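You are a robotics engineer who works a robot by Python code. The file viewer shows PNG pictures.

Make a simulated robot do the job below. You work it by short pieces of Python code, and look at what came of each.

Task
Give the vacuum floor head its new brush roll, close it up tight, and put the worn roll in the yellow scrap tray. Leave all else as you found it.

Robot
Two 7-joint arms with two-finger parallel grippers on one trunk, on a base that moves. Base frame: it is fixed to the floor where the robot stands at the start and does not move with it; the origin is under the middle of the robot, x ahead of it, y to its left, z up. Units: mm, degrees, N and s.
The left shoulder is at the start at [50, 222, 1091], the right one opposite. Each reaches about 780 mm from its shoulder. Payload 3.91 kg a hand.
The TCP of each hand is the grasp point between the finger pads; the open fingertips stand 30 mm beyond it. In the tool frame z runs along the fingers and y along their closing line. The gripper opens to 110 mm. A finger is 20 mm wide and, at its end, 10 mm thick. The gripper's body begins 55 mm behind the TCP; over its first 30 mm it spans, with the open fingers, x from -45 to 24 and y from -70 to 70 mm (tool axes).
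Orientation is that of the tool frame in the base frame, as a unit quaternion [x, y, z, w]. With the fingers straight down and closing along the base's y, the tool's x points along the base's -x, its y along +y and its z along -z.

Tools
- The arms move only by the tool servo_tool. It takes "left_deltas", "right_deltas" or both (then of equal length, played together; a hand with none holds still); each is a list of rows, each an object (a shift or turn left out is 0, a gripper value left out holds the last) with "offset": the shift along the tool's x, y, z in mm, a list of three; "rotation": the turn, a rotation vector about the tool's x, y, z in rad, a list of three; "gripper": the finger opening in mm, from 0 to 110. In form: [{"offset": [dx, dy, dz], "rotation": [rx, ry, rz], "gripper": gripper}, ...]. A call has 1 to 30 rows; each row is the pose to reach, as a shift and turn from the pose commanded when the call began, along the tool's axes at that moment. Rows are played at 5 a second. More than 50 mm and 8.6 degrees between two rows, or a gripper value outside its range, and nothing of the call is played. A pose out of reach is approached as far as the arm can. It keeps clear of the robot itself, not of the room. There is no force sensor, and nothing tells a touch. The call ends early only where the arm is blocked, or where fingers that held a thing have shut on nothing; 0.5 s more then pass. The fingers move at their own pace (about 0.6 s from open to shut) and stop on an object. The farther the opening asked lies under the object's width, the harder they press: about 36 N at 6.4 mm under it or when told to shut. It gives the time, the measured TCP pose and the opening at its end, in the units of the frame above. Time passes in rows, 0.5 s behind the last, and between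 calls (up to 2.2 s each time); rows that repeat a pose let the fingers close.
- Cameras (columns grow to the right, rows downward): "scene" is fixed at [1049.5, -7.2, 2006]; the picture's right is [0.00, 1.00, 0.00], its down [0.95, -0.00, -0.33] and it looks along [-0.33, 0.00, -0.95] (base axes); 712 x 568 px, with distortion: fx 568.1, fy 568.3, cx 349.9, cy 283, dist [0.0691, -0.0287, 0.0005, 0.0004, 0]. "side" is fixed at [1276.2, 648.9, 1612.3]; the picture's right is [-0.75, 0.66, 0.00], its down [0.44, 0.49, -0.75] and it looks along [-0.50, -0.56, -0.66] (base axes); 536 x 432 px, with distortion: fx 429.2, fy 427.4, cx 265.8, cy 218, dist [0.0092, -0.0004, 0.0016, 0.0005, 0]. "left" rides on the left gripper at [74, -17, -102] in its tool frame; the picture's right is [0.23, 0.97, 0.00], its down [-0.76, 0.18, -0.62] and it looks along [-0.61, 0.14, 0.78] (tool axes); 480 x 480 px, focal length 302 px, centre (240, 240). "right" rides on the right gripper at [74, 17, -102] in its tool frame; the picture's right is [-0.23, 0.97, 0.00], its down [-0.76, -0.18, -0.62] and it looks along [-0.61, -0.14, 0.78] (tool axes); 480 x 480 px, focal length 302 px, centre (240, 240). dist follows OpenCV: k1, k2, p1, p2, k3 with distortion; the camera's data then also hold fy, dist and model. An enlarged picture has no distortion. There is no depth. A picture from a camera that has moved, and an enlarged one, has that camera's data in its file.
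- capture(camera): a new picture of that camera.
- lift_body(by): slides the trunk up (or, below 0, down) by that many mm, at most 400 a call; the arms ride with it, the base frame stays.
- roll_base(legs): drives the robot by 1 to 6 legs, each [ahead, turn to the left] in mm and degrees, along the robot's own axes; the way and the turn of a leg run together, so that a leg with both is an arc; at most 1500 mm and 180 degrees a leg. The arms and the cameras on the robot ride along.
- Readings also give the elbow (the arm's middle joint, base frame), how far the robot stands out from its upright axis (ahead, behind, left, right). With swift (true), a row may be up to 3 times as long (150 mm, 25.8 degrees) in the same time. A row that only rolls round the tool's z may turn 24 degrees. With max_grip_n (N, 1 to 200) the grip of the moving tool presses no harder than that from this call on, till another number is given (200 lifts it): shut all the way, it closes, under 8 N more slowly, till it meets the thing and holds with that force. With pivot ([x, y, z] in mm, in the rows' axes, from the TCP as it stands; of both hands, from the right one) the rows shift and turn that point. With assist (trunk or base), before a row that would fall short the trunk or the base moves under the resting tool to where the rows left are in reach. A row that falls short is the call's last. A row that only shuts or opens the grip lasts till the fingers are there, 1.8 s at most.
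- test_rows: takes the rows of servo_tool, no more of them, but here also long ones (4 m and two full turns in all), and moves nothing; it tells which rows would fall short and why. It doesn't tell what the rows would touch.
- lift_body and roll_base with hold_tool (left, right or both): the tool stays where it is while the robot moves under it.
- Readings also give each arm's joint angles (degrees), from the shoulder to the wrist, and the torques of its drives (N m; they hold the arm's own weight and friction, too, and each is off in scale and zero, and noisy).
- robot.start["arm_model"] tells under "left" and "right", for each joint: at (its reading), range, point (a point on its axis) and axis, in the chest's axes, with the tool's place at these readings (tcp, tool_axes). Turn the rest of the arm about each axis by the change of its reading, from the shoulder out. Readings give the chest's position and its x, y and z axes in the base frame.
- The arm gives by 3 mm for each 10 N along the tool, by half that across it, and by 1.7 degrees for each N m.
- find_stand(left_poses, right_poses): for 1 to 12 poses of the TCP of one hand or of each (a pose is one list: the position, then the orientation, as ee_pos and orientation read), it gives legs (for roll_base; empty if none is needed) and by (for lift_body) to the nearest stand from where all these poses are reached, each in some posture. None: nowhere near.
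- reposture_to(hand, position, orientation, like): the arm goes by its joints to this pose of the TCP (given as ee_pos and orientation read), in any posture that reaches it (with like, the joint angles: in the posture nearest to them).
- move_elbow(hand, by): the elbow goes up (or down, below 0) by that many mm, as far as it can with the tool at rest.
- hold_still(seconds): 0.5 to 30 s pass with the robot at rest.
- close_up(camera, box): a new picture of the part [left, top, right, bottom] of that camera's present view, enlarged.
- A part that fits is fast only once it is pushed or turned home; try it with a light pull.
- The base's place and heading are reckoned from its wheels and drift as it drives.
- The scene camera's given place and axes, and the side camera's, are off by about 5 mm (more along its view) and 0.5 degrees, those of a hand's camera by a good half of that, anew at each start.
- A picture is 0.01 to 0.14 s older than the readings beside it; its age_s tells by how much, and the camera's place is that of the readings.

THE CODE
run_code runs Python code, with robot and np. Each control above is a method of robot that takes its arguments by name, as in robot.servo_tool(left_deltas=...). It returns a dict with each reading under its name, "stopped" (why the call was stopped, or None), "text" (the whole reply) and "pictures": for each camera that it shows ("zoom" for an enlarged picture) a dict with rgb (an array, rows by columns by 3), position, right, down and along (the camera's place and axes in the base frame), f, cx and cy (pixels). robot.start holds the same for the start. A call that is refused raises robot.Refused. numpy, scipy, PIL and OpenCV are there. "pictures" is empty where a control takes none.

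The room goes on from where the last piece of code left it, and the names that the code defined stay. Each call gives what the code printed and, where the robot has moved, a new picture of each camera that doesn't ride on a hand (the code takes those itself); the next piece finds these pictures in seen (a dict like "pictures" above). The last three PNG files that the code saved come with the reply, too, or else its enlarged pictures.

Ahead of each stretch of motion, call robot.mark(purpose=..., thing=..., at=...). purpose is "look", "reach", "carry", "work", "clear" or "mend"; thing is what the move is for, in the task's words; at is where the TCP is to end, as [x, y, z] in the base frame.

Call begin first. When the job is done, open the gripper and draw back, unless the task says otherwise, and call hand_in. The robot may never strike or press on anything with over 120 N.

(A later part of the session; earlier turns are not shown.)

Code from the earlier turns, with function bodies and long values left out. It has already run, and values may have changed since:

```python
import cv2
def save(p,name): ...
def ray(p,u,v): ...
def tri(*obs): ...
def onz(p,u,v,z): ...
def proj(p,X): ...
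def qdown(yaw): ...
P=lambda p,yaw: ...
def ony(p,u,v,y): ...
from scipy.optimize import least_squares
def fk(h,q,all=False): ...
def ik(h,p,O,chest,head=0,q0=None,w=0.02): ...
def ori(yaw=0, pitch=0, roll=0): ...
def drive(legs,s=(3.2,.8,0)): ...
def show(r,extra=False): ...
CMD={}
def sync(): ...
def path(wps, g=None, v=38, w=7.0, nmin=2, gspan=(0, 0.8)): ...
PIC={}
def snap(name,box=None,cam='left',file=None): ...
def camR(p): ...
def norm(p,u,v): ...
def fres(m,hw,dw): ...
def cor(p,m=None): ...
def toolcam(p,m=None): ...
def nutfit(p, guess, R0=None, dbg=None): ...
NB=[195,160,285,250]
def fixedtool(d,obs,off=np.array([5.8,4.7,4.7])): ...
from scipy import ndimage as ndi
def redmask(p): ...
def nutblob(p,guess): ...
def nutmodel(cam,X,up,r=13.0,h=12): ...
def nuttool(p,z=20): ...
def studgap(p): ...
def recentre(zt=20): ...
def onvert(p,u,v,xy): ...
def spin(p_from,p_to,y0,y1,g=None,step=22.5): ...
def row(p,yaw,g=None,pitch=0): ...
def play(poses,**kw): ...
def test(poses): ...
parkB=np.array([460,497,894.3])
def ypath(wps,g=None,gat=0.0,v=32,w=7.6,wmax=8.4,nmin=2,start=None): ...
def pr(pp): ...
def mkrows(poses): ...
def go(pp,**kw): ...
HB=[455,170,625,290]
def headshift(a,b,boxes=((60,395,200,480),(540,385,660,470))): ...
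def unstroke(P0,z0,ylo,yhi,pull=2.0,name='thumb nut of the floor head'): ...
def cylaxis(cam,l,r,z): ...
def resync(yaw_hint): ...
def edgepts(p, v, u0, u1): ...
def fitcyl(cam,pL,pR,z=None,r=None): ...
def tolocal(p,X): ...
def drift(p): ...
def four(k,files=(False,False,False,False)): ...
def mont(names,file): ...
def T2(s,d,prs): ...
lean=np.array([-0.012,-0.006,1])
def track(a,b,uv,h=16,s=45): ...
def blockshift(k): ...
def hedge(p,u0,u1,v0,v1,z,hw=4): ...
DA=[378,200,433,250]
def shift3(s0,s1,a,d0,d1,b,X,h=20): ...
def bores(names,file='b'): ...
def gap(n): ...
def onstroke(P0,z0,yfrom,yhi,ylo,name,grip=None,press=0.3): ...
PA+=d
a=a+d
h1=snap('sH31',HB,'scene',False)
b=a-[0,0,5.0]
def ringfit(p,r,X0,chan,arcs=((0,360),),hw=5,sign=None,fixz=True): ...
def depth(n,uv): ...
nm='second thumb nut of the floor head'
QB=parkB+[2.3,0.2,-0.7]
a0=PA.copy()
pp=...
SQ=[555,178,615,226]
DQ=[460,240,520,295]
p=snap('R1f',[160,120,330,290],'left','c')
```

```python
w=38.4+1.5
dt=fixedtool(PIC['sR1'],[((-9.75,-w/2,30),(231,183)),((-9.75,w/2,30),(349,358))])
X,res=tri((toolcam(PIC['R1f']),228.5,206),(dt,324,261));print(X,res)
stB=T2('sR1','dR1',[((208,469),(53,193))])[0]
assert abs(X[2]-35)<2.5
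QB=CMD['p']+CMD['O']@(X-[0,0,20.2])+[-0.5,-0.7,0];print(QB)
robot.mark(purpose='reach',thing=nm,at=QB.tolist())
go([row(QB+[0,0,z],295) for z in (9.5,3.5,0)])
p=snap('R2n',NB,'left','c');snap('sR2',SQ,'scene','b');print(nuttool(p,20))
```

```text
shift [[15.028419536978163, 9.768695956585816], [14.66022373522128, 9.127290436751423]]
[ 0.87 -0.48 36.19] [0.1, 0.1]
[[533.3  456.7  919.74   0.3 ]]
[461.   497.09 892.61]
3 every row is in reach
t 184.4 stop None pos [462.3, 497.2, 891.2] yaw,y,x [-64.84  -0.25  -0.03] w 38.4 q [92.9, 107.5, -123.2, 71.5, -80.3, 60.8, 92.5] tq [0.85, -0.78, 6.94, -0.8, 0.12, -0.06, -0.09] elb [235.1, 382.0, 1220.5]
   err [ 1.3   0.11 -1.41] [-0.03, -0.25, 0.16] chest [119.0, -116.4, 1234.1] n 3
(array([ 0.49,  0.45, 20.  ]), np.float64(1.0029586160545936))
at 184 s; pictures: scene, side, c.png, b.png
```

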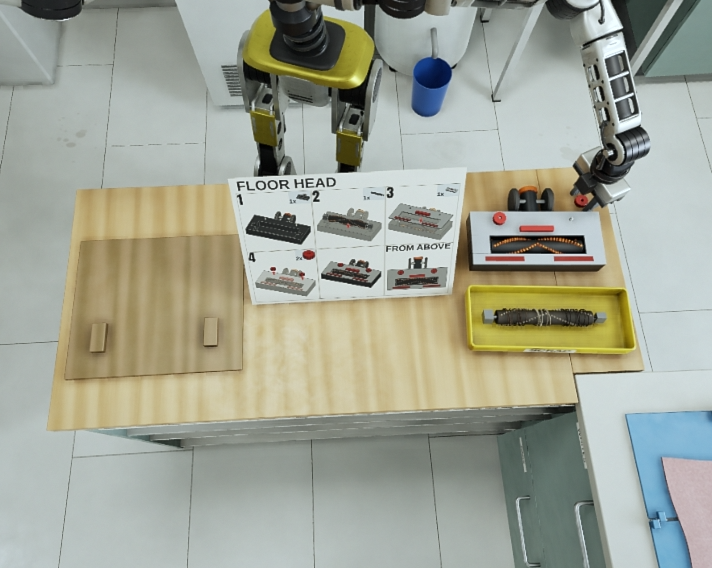

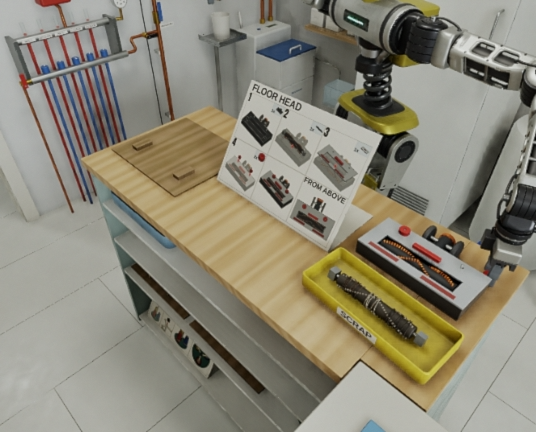

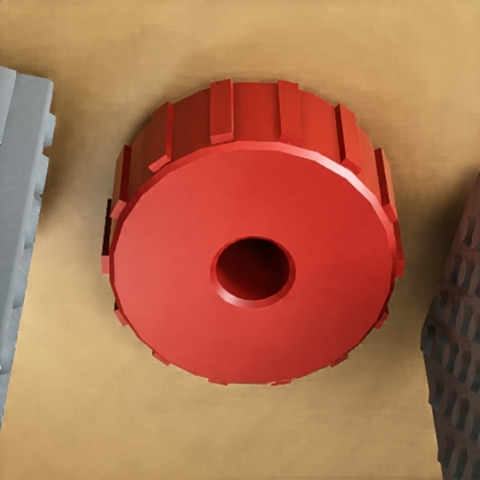

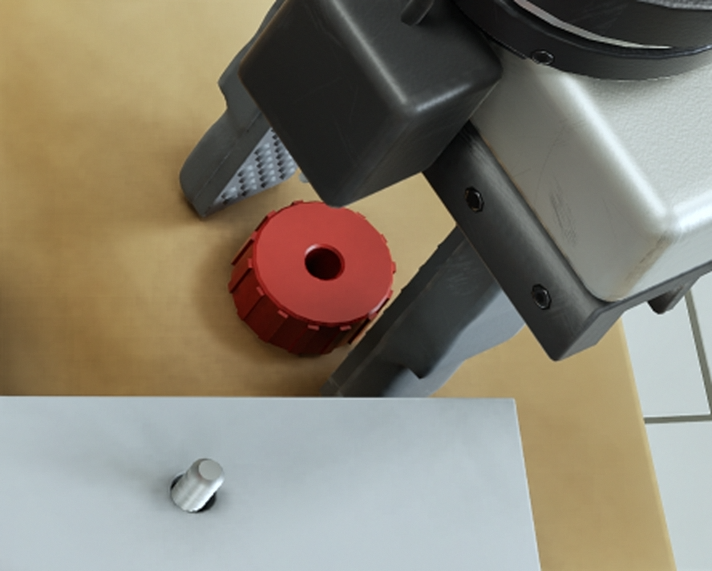

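```python
dt=fixedtool(PIC['sR2'],[((-9.75,-w/2,30),(203,219))]);X,res=tri((toolcam(PIC['R2n']),253,272),(dt,324,261));print(X,res)
QB=CMD['p']+CMD['O']@[0.5,0.4,0]
robot.mark(purpose='reach',thing=nm,at=QB.tolist())
r=play([row(QB,295),row(QB,295,0)]);assert 23<r['left_gripper_width']<26
SB=np.array([523.3,451.5,935.6])
pp=ypath([(QB+[0,0,24],303),([486,478,956],325),(SB+[0,0,23],348),(SB+[0,0,15],355)],v=24)
pr(pp)
robot.mark(purpose='carry',thing=nm,at=pp[-1][0].tolist())
go(pp)
SBb=[548,190,603,235];DB=[435,235,490,285]
snap('R3n',NB,'left','b');snap('dB3',DB,'side',False);snap('sB3',SBb,'scene',False);mont(['sB3','dB3'],'c');snap('R3',file='a')
```

```text
shift [[6.94272988798275, 7.948166979418147]]
[ 0.04  0.16 20.55] [0.4, 0.4]
t 185.1 stop None pos [462.5, 497.2, 891.4] yaw,y,x [-64.84  -0.25  -0.03] w 24.6 q [92.9, 107.5, -123.2, 71.6, -80.3, 60.8, 92.5] tq [0.38, -0.63, 6.85, -0.97, 0.05, -0.06, -0.02] elb [235.1, 382.0, 1220.5]
   err [ 1.35 -0.51 -1.21] [-0.03, -0.25, 0.16] chest [119.0, -116.5, 1234.1] n 2
[461.1 497.7 904.7] 299 0 None
[462. 497. 924.] 306 0 None
[470.3 490.3 942.7] 314 0 None
[482.4 480.8 954.7] 322 0 None
[495.7 470.9 957.1] 331 0 None
[512.9 458.7 958.1] 339 0 None
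[523.1 451.6 958.6] 347 0 None
[523.3 451.5 954.7] 352 0 None
[523.3 451.5 950.6] 355 0 None
9 every row is in reach
t 187.5 stop None pos [524.0, 451.6, 950.0] yaw,y,x [-4.93  0.11  0.12] w 24.6 q [87.4, 103.2, -106.6, 77.5, -85.2, 71.4, 164.4] tq [2.05, 0.12, 8.32, -0.46, 0.15, 0.06, -0.1] elb [259.7, 378.6, 1229.1]
   err [ 0.7  0.1 -0.6] [0.12, 0.11, 0.07] chest [118.9, -116.4, 1234.3] n 9
at 188 s; pictures: scene, side, b.png, c.png, a.png
```

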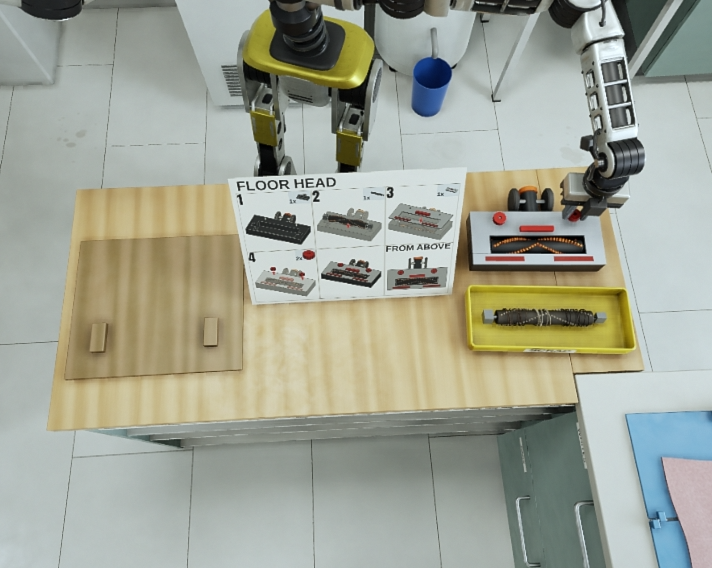

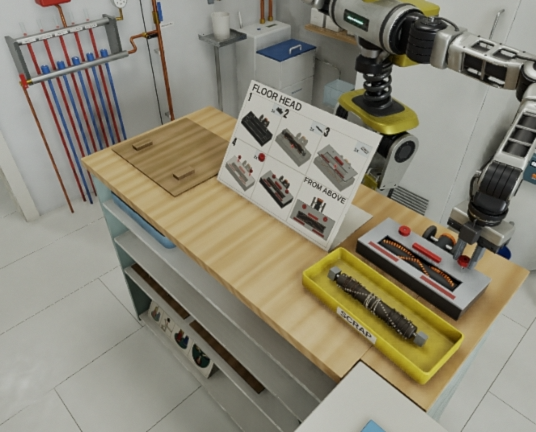

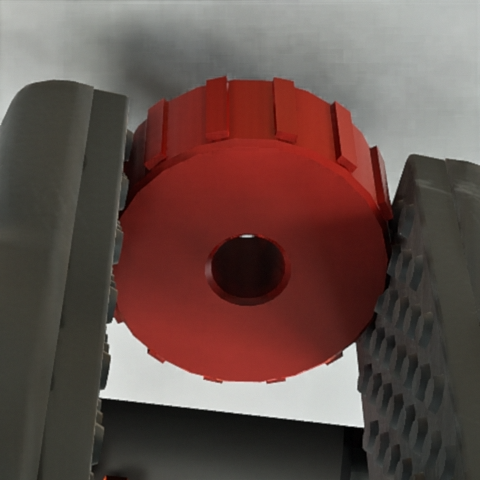

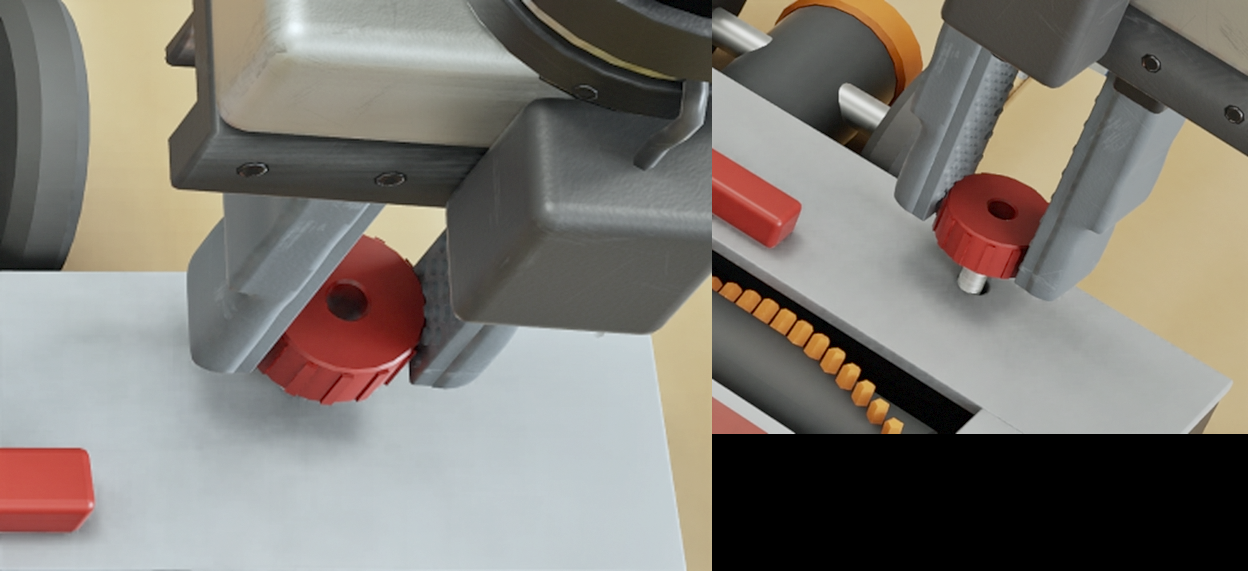

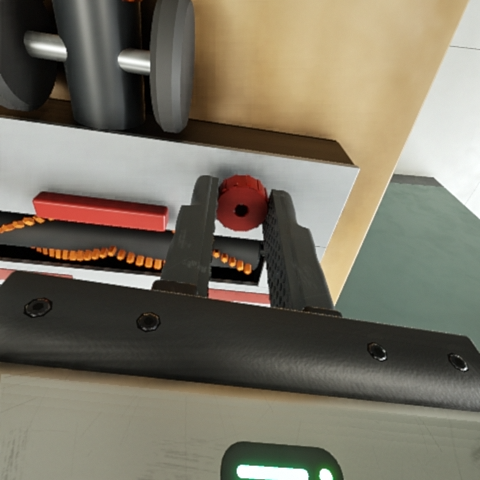

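```python
def crop(n,u,v,h=30,k=6):
    im=cv2.resize(PIC[n]['rgb'][v-h:v+h+1,u-h:u+h+1],None,fx=k,fy=k,interpolation=cv2.INTER_CUBIC).copy();c=h*k+k//2;cv2.drawMarker(im,(c,c),(0,255,0),cv2.MARKER_CROSS,14,1);return im
mont([crop('sR1',208,469),crop('dR1',53,195),crop('sB3',347,300),crop('dB3',291,208)],'a')
stB=T2('sR1','dR1',[((208,469),(53,195))])[0]
nB=T2('sB3','dB3',[((347,300),(291,208))])[0]
d=nB-stB;print(d-lean*d[2],d[2])
```

```text
[[533.05 456.93 919.     0.4 ]]
[[531.59 456.66 935.5    0.  ]]
[-1.27 -0.17  0.  ] 16.504894617700984
at 188 s; pictures: a.png
```

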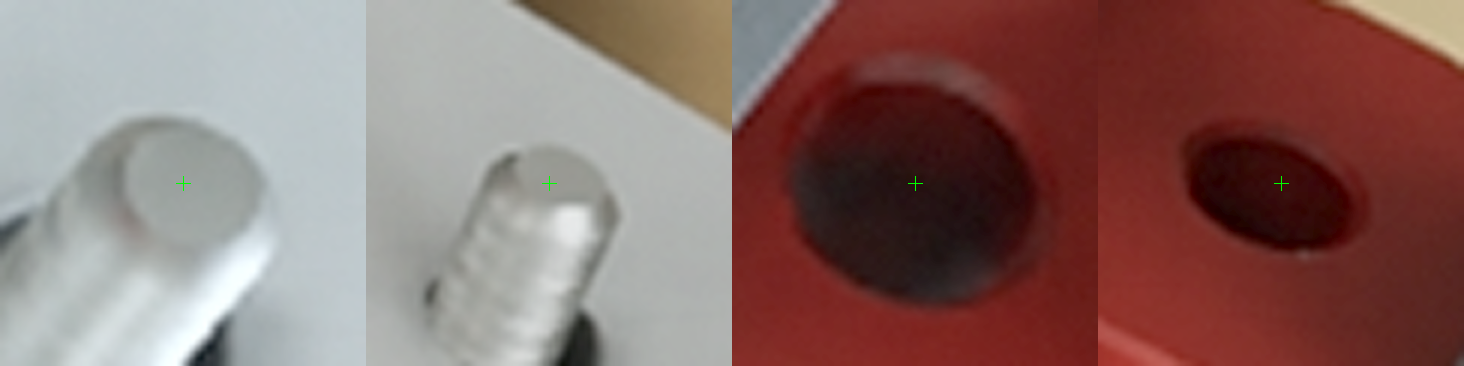

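```python
stB=T2('sR1','dR1',[((209.5,469.3),(54.5,194))])[0]
nB=T2('sB3','dB3',[((347.5,299.5),(290,208.5))])[0]
d=nB-stB;h=d[2];d=d-lean*h;print(d,h)
PB=CMD['p']-d+[0.15,0,-(h-2.05)];print(PB)
h2=snap('sH33',HB,'scene',False)
robot.mark(purpose='carry',thing=nm,at=(PB+[0,0,2.1]).tolist())
go([row(PB+[0,0,z],355) for z in (12.5,10.5,8,5,2.1)])
snap('R4n',NB,'left','b');snap('dB4',DB,'side',False);snap('sB4',SBb,'scene',False);mont(['sB4','dB4'],'c');print(depth('R4n',(248,270)),headshift(h2,snap('tmp',HB,'scene',False)))
```

```text
[[533.21 457.1  919.55   0.2 ]]
[[531.63 456.64 935.44   0.1 ]]
[-1.39 -0.36  0.  ] 15.89112209517225
[524.84 451.86 936.76]
5 every row is in reach
t 188.8 stop None pos [524.8, 452.2, 939.0] yaw,y,x [-4.93  0.11  0.12] w 24.6 q [86.5, 102.1, -108.4, 76.6, -84.1, 68.9, 164.1] tq [1.23, -0.18, 6.63, -0.15, 0.45, -0.07, -0.11] elb [263.4, 382.2, 1230.8]
   err [-0.04  0.34  0.14] [0.12, 0.11, 0.07] chest [118.6, -116.6, 1234.4] n 5
('R4n', 2.6, np.float64(3.75), np.float64(2.07)) [(-1, 0, 1.0), (-1, -1, 0.99)]
at 189 s; pictures: scene, side, b.png, c.png
```

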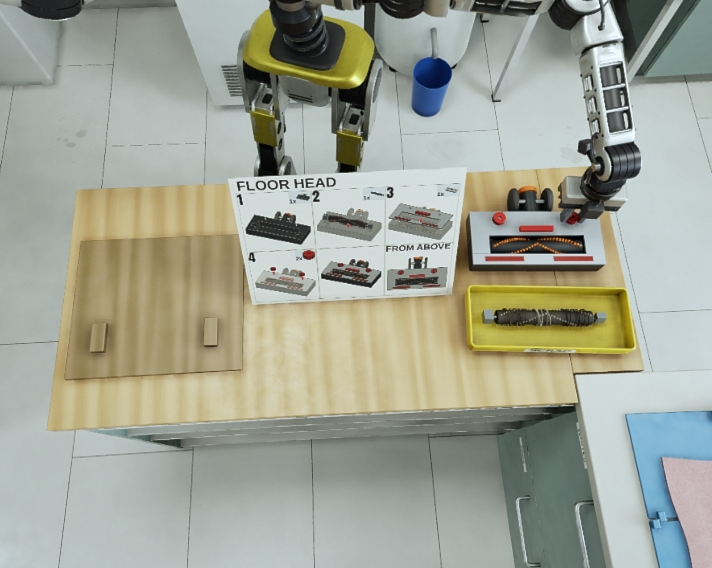

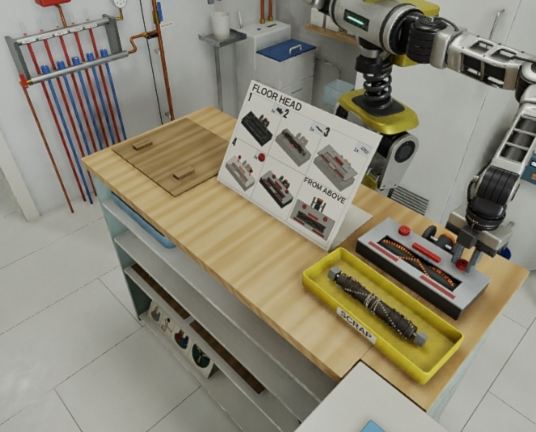

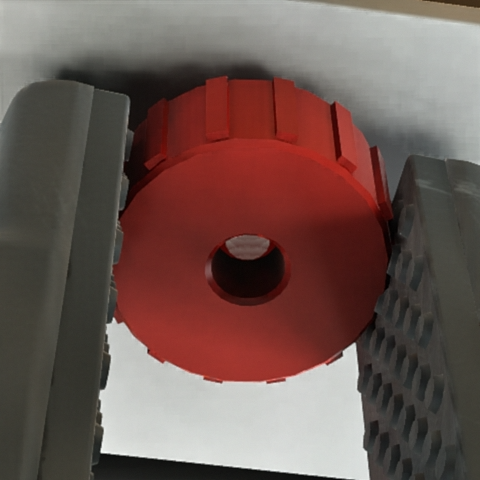

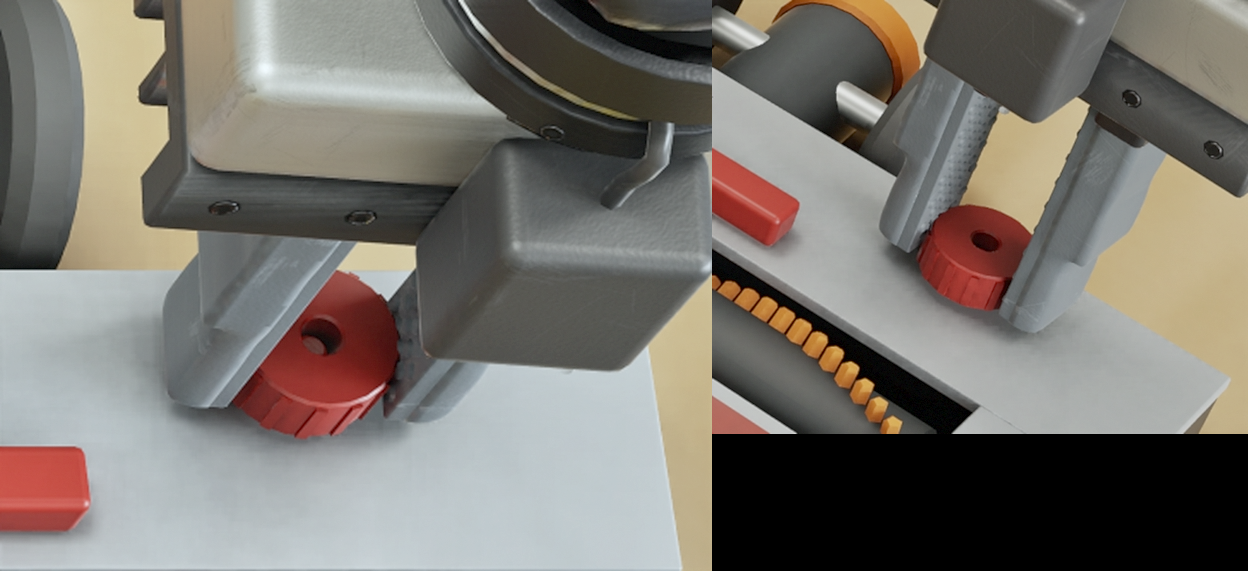

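```python
robot.mark(purpose='work',thing=nm,at=(PB+[0,0,1.2]).tolist())
play(spin(PB+[0,0,2.1],PB+[0,0.4,1.0],355,24));PB+=[0,0.4,0]
snap('R5n',NB,'left','a');print(gap('R4n'),gap('R5n'),headshift(h2,snap('tmp',HB,'scene','c')));bores(['B3n','R4n','R5n'])
```

```text
t 192.4 stop None pos [525.2, 452.2, 938.6] yaw,y,x [24.13  0.   -0.  ] w 24.5 q [92.7, 102.3, -113.0, 76.1, -85.5, 70.2, -167.2] tq [1.74, -1.02, 7.6, -0.08, 0.49, -0.31, -0.11] elb [263.4, 381.8, 1224.8]
   err [ 0.36 -0.06  0.84] [0.0, 0.0, 0.13] chest [118.5, -116.7, 1234.5] n 16
123.3 117.4 [(-1, 0, 1.0), (-1, 0, 0.99)]
at 192 s; pictures: scene, side, a.png, c.png, b.png
```

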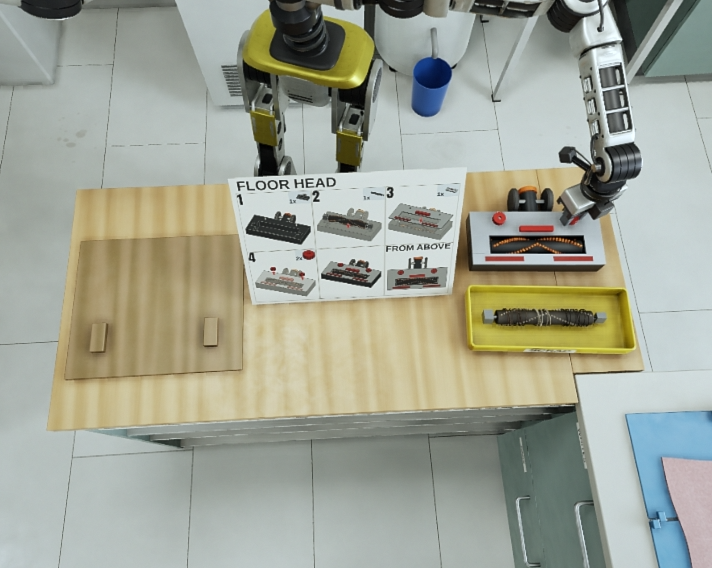

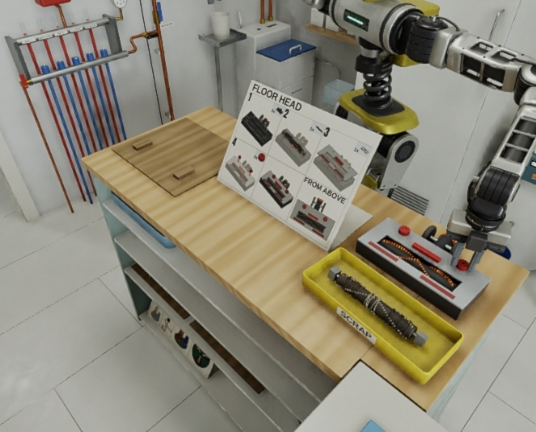

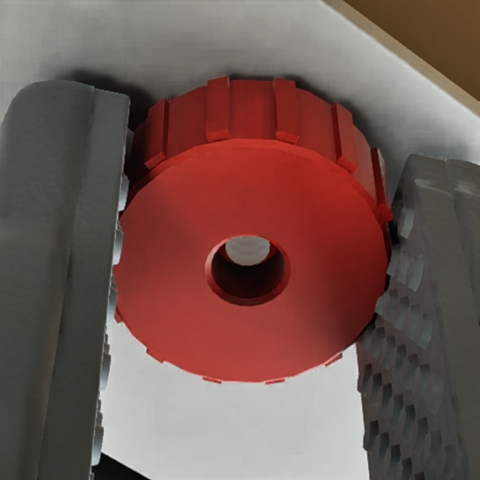

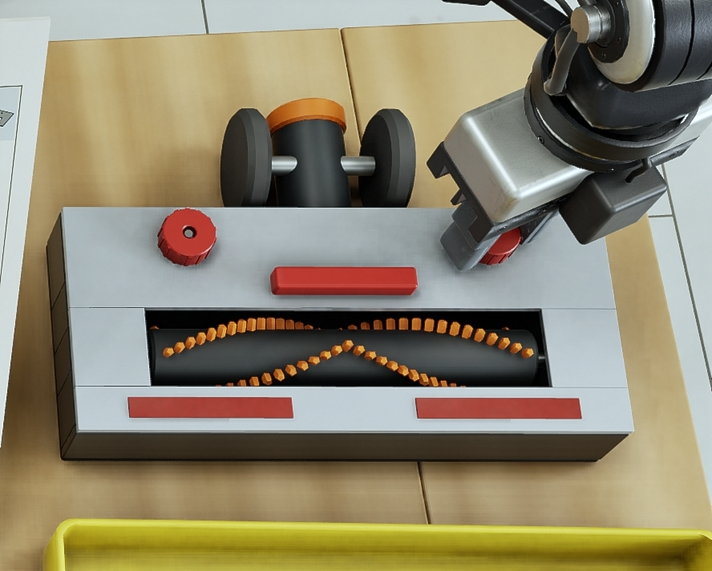

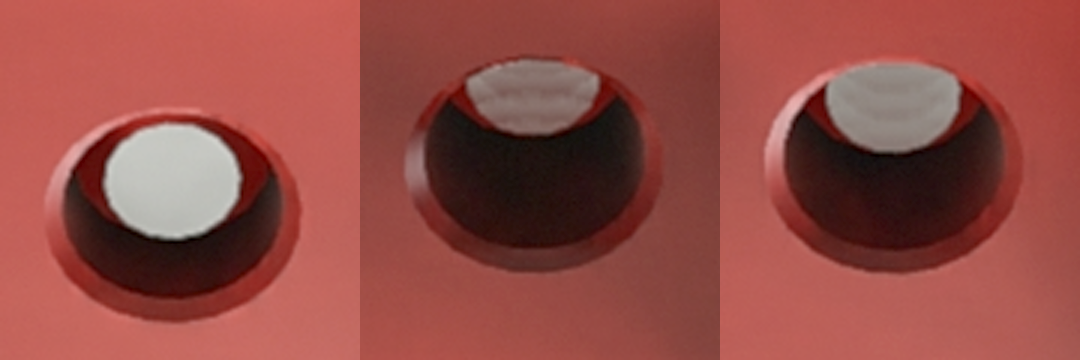

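```python
PB[2]=936.2
onstroke(PB,2.08,24,355,24,nm)
snap('R6n',NB,'left',False);hs=headshift(h2,snap('tmp',HB,'scene',False));g=gap('R6n');print(g,hs)
assert g>110.3 and max(abs(x) for s in hs for x in s[:2])<=6
onstroke(PB,1.16,24,355,24,nm)
snap('R7n',NB,'left','a');print(gap('R7n'),headshift(h2,snap('tmp',HB,'scene','c')));bores(['B3n','R6n','R7n'])
```

```text
t 196.5 stop None pos [527.5, 452.5, 939.0] yaw,y,x [-4.82 -0.1  -0.23] w 36.3 q [87.6, 101.9, -109.3, 75.9, -83.7, 69.1, 163.7] tq [2.03, 0.12, 7.48, -0.49, 0.2, -0.08, -0.11] elb [268.9, 378.6, 1229.6]
   err [2.66 0.24 0.72] [-0.23, -0.1, 0.19] chest [119.0, -116.5, 1234.1] n 17
   nut in tool [ 1.92 -0.49 20.  ] 0.998
   gap open 123.8
t 200.7 stop None pos [525.0, 452.2, 937.5] yaw,y,x [24.01  0.   -0.  ] w 23.8 q [92.0, 102.6, -112.6, 76.5, -85.4, 69.9, -167.1] tq [1.7, -0.71, 8.19, 0.91, 0.59, 0.08, -0.11] elb [260.8, 377.7, 1225.9]
   err [2.27 0.3  0.44] [0.0, 0.0, 0.01] chest [118.9, -116.2, 1234.6] n 18
111.6 [(-1, -1, 0.99), (-1, -4, 0.99)]
t 205.0 stop None pos [524.6, 451.9, 937.3] yaw,y,x [-4.93 -0.12  0.22] w 35.9 q [86.2, 102.2, -108.5, 76.9, -84.1, 68.4, 164.2] tq [2.0, 1.18, 7.84, -0.33, -0.04, -0.07, 0.0] elb [262.8, 379.9, 1231.7]
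   err [ 1.87  0.   -0.06] [0.22, -0.12, 0.07] chest [118.9, -116.4, 1234.3] n 17
   nut in tool [ 1.43 -0.21 20.  ] 0.999
   gap open 114.6
t 209.3 stop None pos [523.0, 451.6, 937.2] yaw,y,x [24.01 -0.11  0.02] w 24.0 q [91.9, 102.7, -112.6, 76.6, -85.4, 69.7, -167.1] tq [1.8, -0.53, 7.67, 0.61, 0.7, -0.06, -0.14] elb [265.5, 381.1, 1225.1]
   err [ 1.87 -0.18  1.06] [0.02, -0.11, 0.01] chest [119.0, -116.1, 1234.4] n 18
105.0 [(0, -2, 1.0), (0, -2, 0.99)]
at 209 s; pictures: scene, side, a.png, c.png, b.png
```

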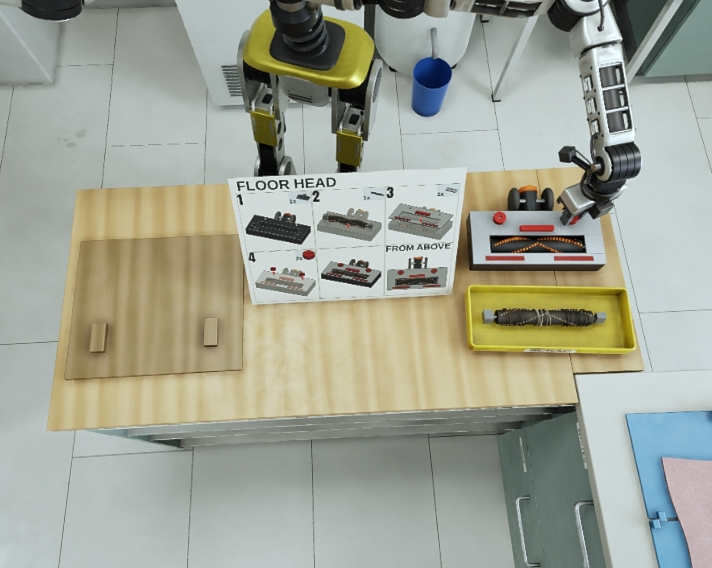

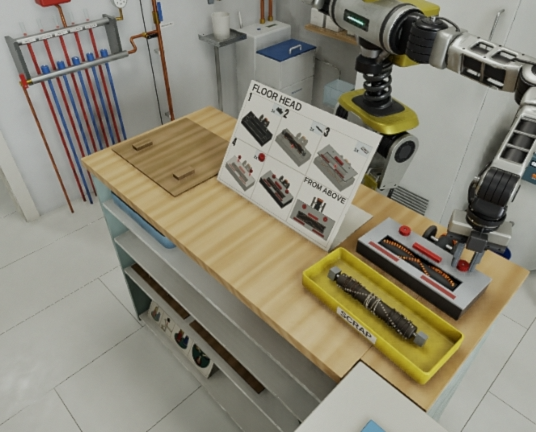

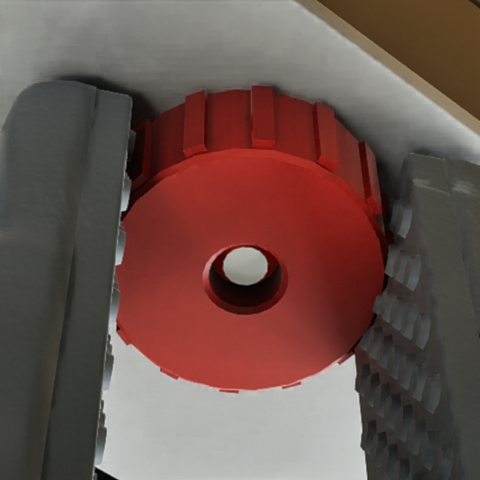

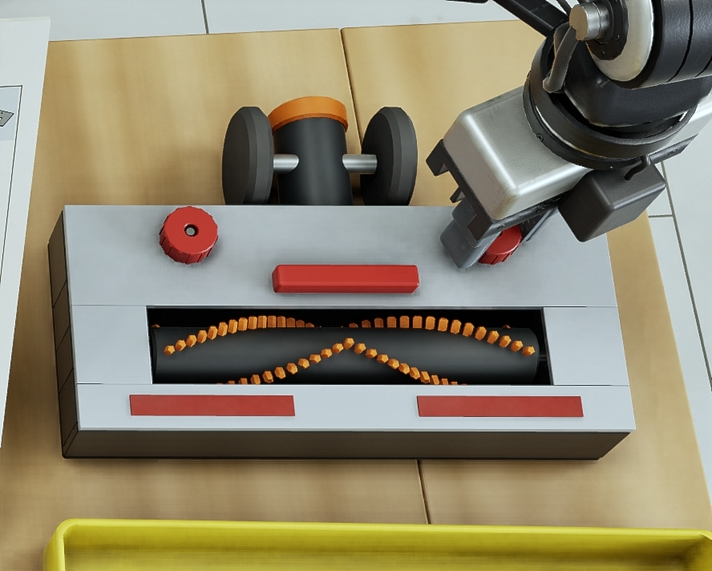

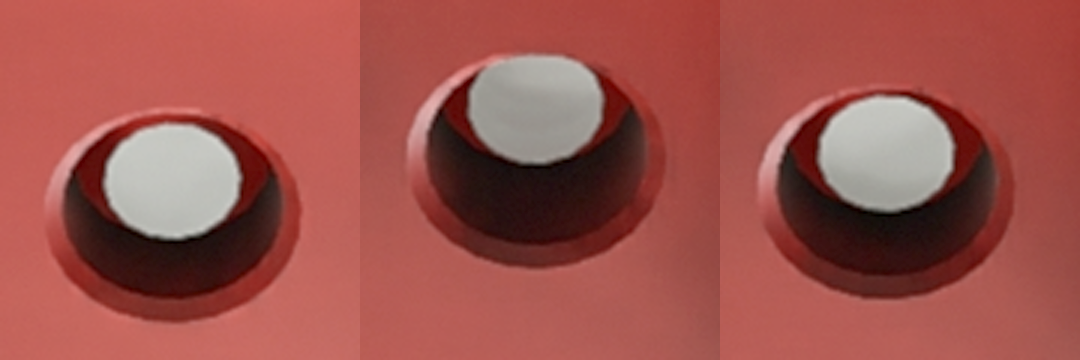

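```python
print(depth('R7n',(245,279)))
a=PB+[0,0,0.25]
robot.mark(purpose='work',thing=nm,at=a.tolist())
play([row(a,24,36)]+spin(a,a,24,150))
d=recentre();PB+=d;a=a+d;snap('R8o',NB,'left',False);h3=snap('sH34',HB,'scene',False)
b=a-[0,0,5]
robot.mark(purpose='work',thing=nm,at=b.tolist())
play(([row(a,150),row(a,150,0)] if np.linalg.norm(d)>.5 else [row(a,150,0),row(a,150)])+spin(a,a-[0,0,.3],150,81)+[row(a-[0,0,1.5],73),row(a-[0,0,3],66),row(a-[0,0,4.2],60),row(b,55),row(b,51)])
snap('R8n',NB,'left',False);print(headshift(h3,snap('tmp',HB,'scene','c')));bores(['B3n','R7n','R8n']);mont(['R8o','R8n'],'a')
```

```text
('R7n', 2.39, np.float64(3.68), np.float64(2.03))
t 211.5 stop None pos [522.2, 451.5, 937.3] yaw,y,x [150.09  -0.31   0.27] w 36.0 q [90.0, 103.0, -111.2, 77.1, -85.2, 69.0, -40.8] tq [1.53, 0.48, 8.1, -0.09, -0.02, -0.06, -0.1] elb [261.6, 379.6, 1229.0]
   err [ 1.07 -0.28  0.85] [0.27, -0.31, 0.09] chest [119.0, -116.5, 1234.4] n 8
   nut in tool [ 2.1  -1.37 20.  ] 0.996
t 214.2 stop None pos [524.8, 451.2, 937.3] yaw,y,x [51.54 -0.31 -0.11] w 24.5 q [89.9, 102.2, -111.6, 76.0, -84.2, 68.8, -140.1] tq [0.97, -1.49, 5.03, 0.11, 0.24, -0.75, -0.42] elb [263.8, 379.1, 1231.3]
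   err [ 1.02 -0.68  5.85] [-0.11, -0.31, 0.54] chest [118.9, -118.0, 1233.7] n 11
[(0, 0, 1.0), (0, 1, 0.98)]
at 214 s; pictures: scene, side, c.png, b.png, a.png
```

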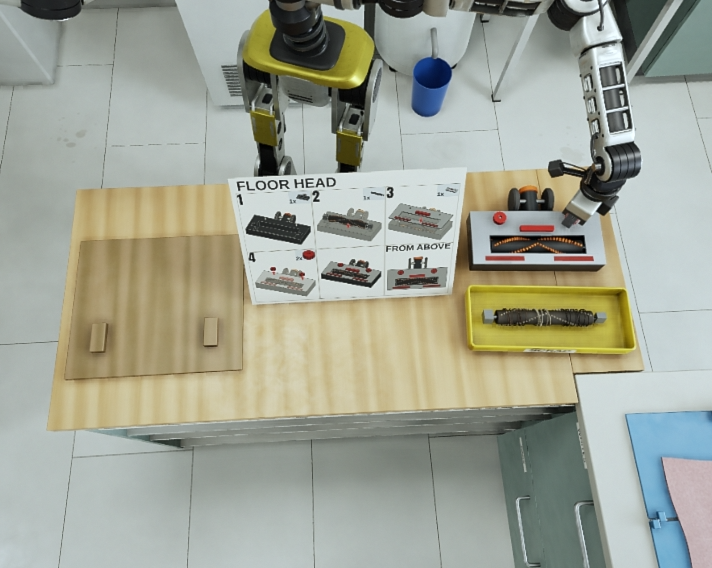

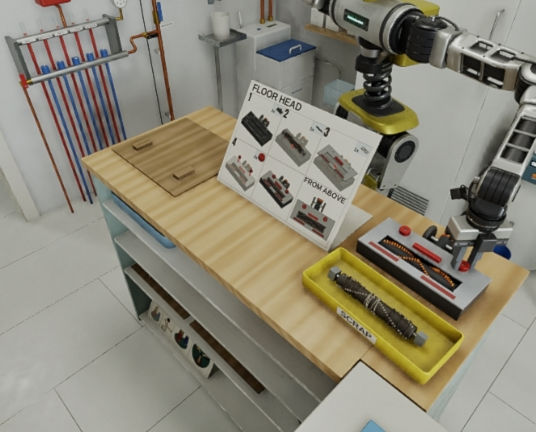

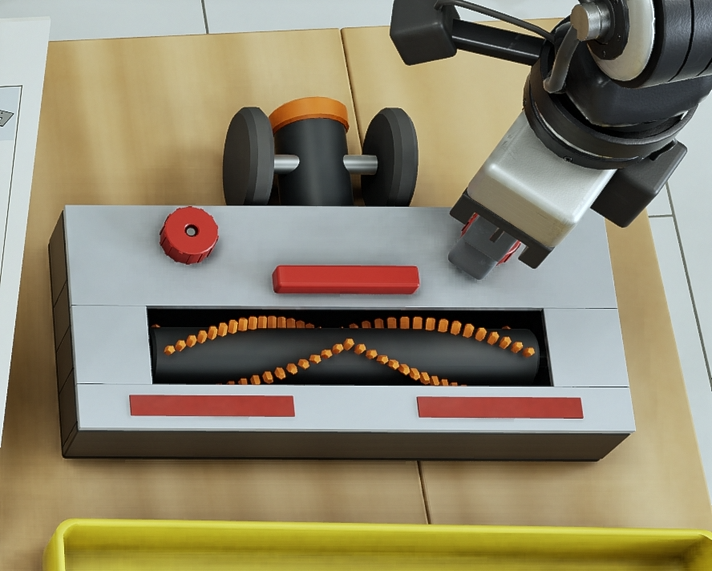

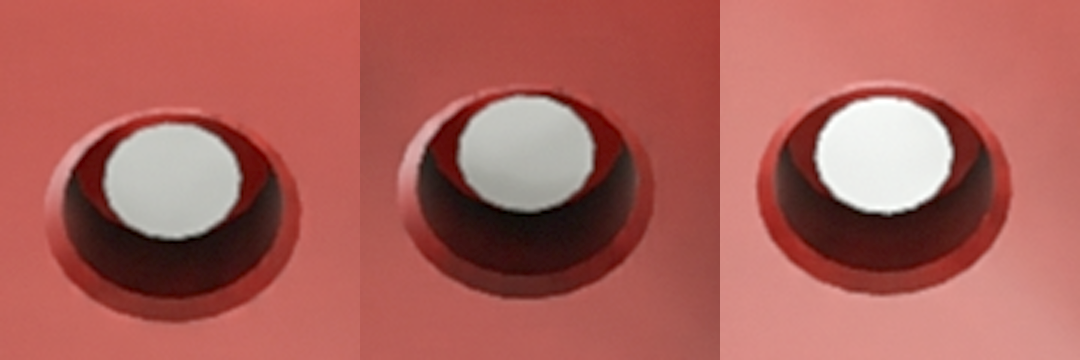

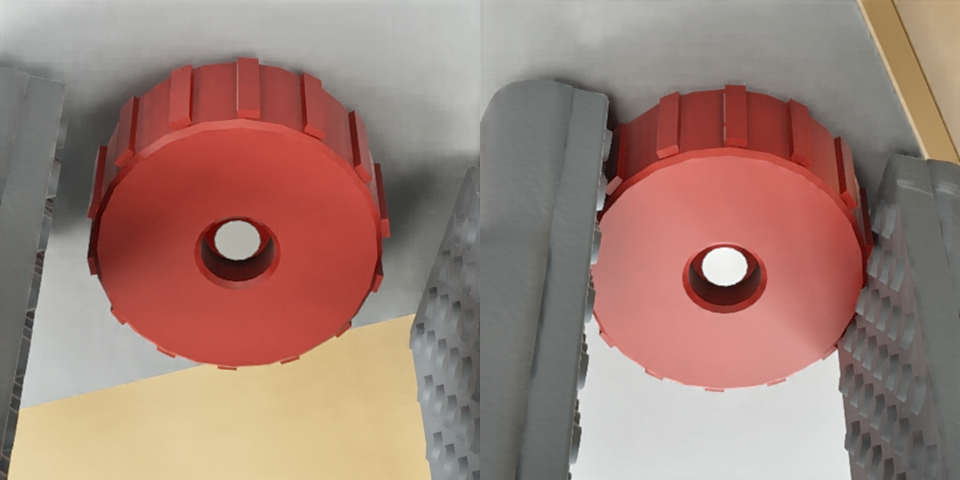

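```python
print(depth('R8n',(245,277)))
robot.mark(purpose='work',thing=nm,at=b.tolist())
play([row(b,49),row(b,47),row(b,45)])
snap('R9n',NB,'left',False);print(headshift(h3,snap('tmp',HB,'scene','c')));bores(['B3n','R8n','R9n']);mont(['R8n','R9n'],'a')
```

```text
('R8n', 2.11, np.float64(3.69), np.float64(2.05))
t 215.1 stop None pos [524.8, 451.2, 937.2] yaw,y,x [45.65 -0.32  0.13] w 24.9 q [93.4, 102.7, -113.9, 76.4, -85.7, 69.6, -145.5] tq [0.67, -1.52, 5.25, 1.26, 0.42, -0.67, -0.53] elb [259.1, 380.1, 1221.7]
   err [ 1.02 -0.68  5.75] [0.13, -0.32, 0.65] chest [118.9, -117.9, 1233.6] n 3
[(0, 0, 1.0), (0, 2, 0.99)]
at 215 s; pictures: scene, side, c.png, b.png, a.png
```

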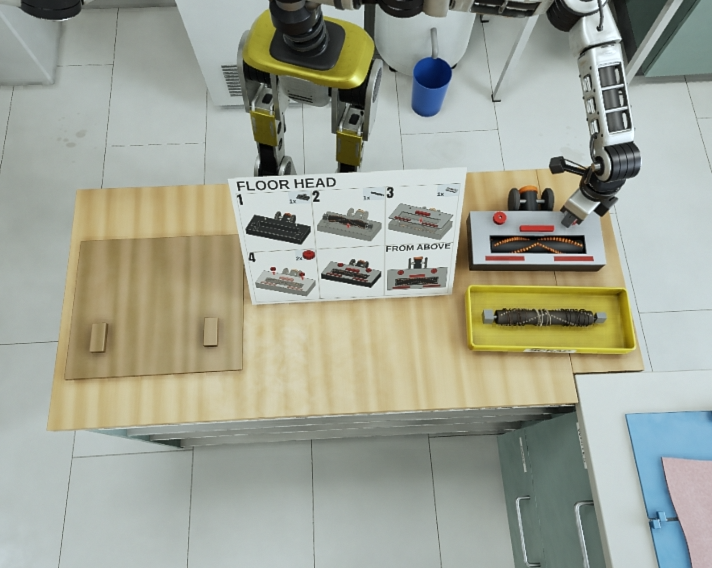

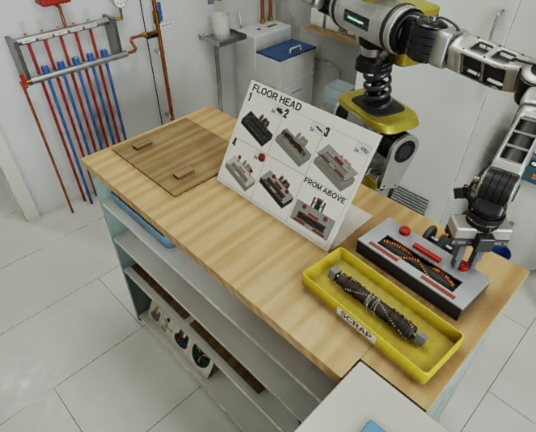

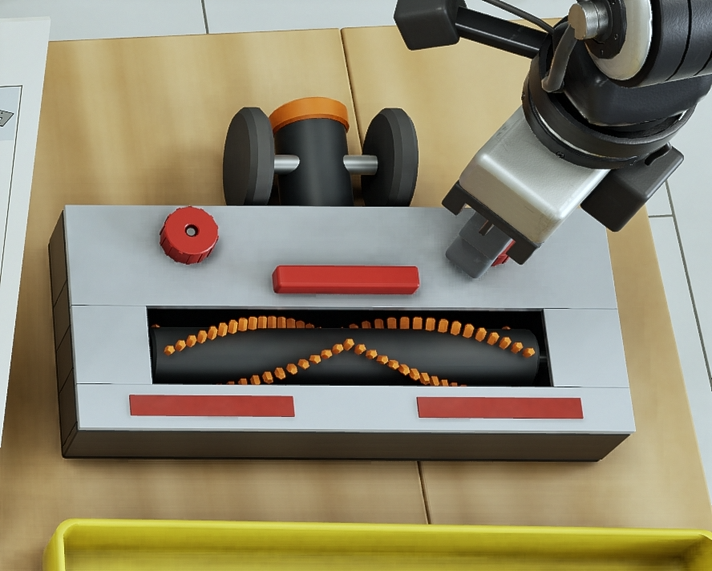

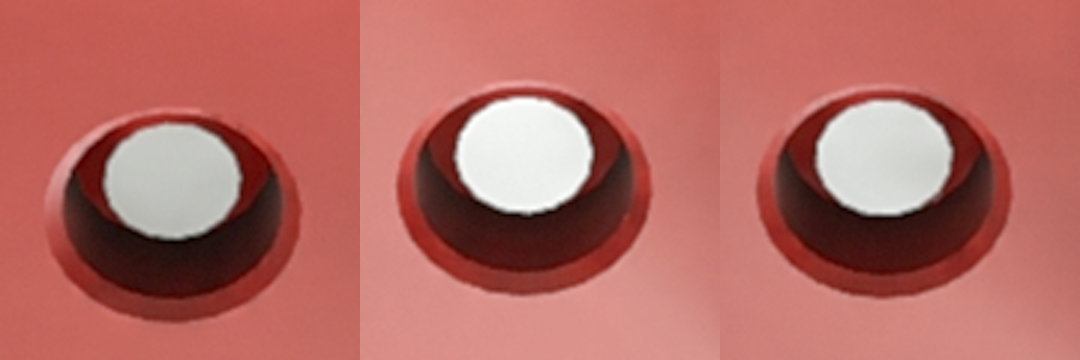

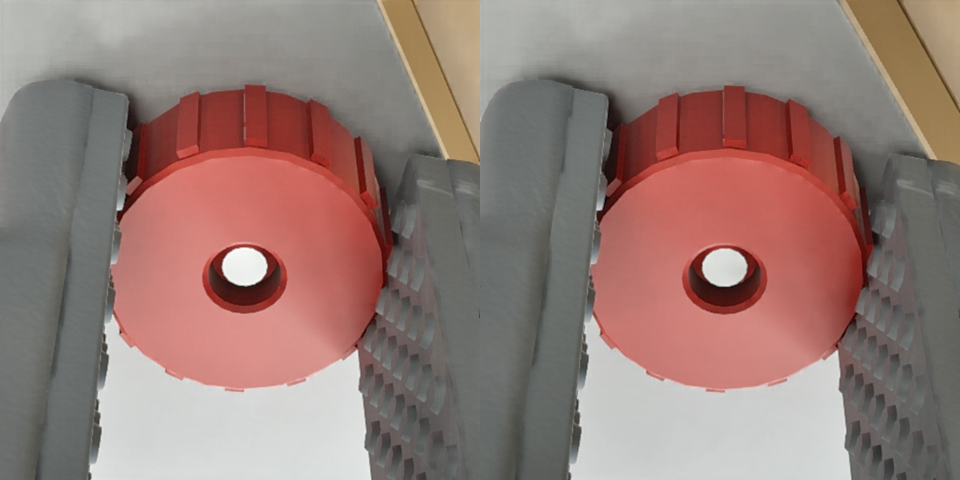

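```python
nmA='thumb nut of the floor head'
b0=PB.copy();b0[2]=936.2
PA=np.array([PB[0]-0.6,PB[1]-149.5,935.8])
robot.mark(purpose='reach',thing=nmA,at=PA.tolist())
pp=[row(b0,45.6),row(b0,45.6,38)]+ypath([(b0+[0,0,19],45.6),([523,415,968],45.6),([523,338,968],45.6),(PA+[0,0,20],46),(PA+[0,0,6],46),(PA,46)],v=30,start=(b0,45.6,0))
pr(pp);go(pp)
p=snap('S1o',NB,'left','a');print(nuttool(p,20));snap('dS1',DA,'side','b');h4=snap('sH35',HB,'scene','c')
```

```text
[523.8 451.9 936.2] 46 0 None
[523.8 451.9 936.2] 46 0 38
[523.8 451.9 945.7] 46 0 None
[523.7 448.2 959.4] 46 0 None
[523.  415.7 968. ] 46 0 None
[523. 387. 968.] 46 0 None
[523.  357.8 968. ] 46 0 None
[523.  327.9 966.9] 46 0 None
[523.2 302.4 955.7] 46 0 None
[523.2 302.4 942.1] 46 0 None
[523.2 302.4 937.1] 46 0 None
[523.2 302.4 935.8] 46 0 None
12 every row is in reach
t 218.1 stop None pos [527.0, 302.8, 935.2] yaw,y,x [45.9  -0.04 -0.11] w 37.6 q [90.8, 101.7, -111.8, 105.3, -95.8, 69.8, -113.6] tq [2.41, 0.06, 8.09, 0.72, 0.04, -0.09, 0.02] elb [268.6, 377.3, 1227.8]
   err [ 3.82  0.42 -0.6 ] [-0.11, -0.04, -0.1] chest [119.9, -117.4, 1234.9] n 12
(array([ 2.77,  1.82, 20.  ]), np.float64(0.9998095065403825))
at 218 s; pictures: scene, side, a.png, b.png, c.png
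```

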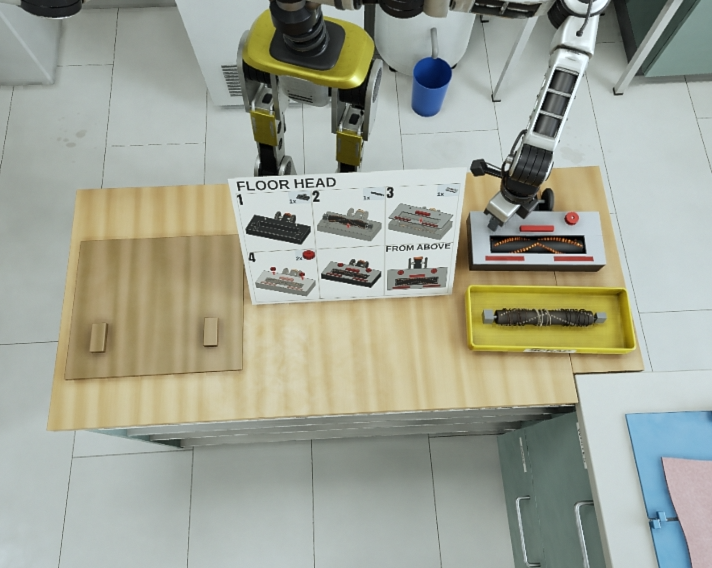

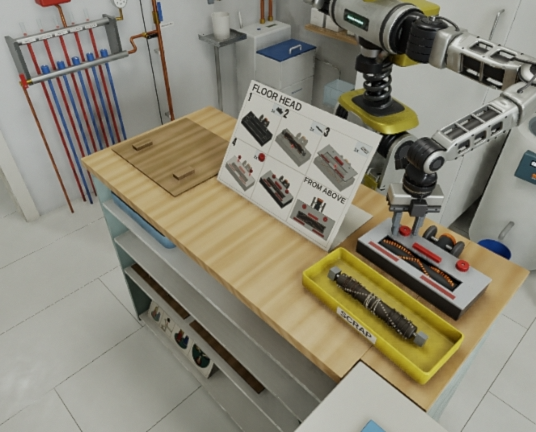

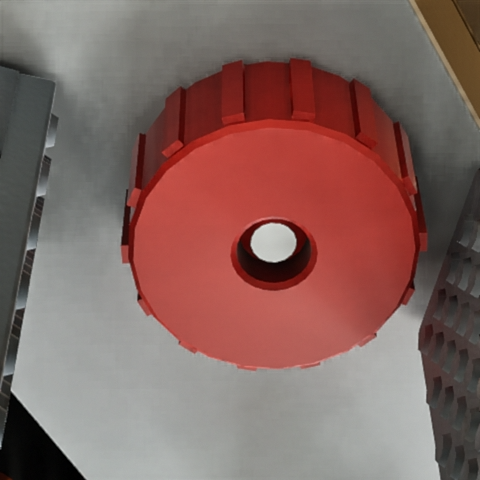

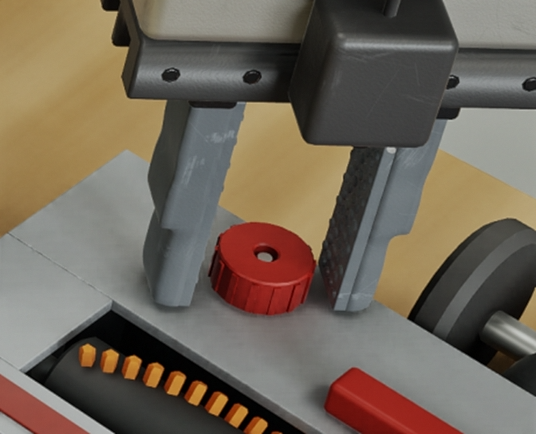

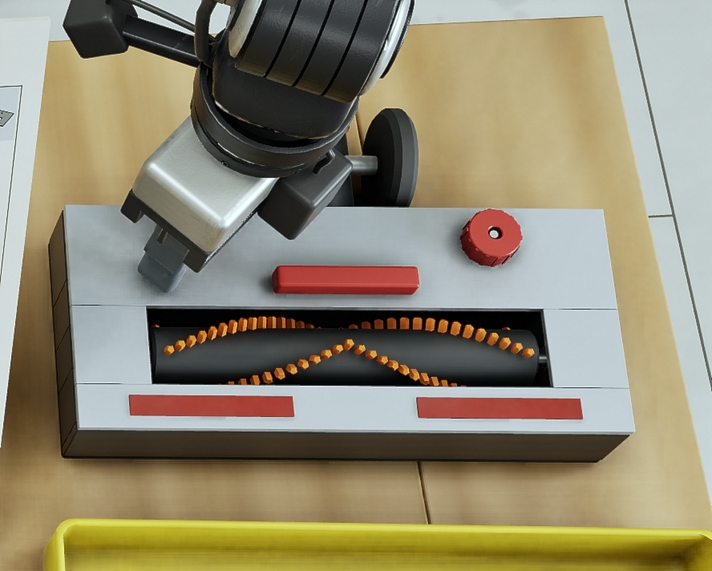

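```python
PA=PA+CMD['O']@(0.8*np.array([2.9,1.8,0]));a=PA.copy();b=a-[0,0,5]
robot.mark(purpose='work',thing=nmA,at=b.tolist())
play([row(a,46),row(a,46,0),row(a-[0,0,2.5],45),row(a-[0,0,4.5],42),row(b,38),row(b,35),row(b,33)])
snap('S2n',NB,'left',False);print(headshift(h4,snap('tmp',HB,'scene','c')));mont(['S1o','S2n'],'a')
```

```text
t 220.2 stop None pos [521.9, 301.1, 936.0] yaw,y,x [33.72 -0.3   0.21] w 23.9 q [89.3, 102.1, -110.8, 106.5, -96.7, 69.1, -124.9] tq [0.27, -0.21, 3.94, 1.56, 0.68, 0.04, -0.43] elb [264.4, 380.1, 1230.2]
   err [ 1.36 -0.61  5.2 ] [0.21, -0.3, 0.72] chest [119.5, -117.8, 1234.9] n 7
[(-1, 0, 1.0), (-1, 0, 0.99)]
at 220 s; pictures: scene, side, c.png, a.png
```

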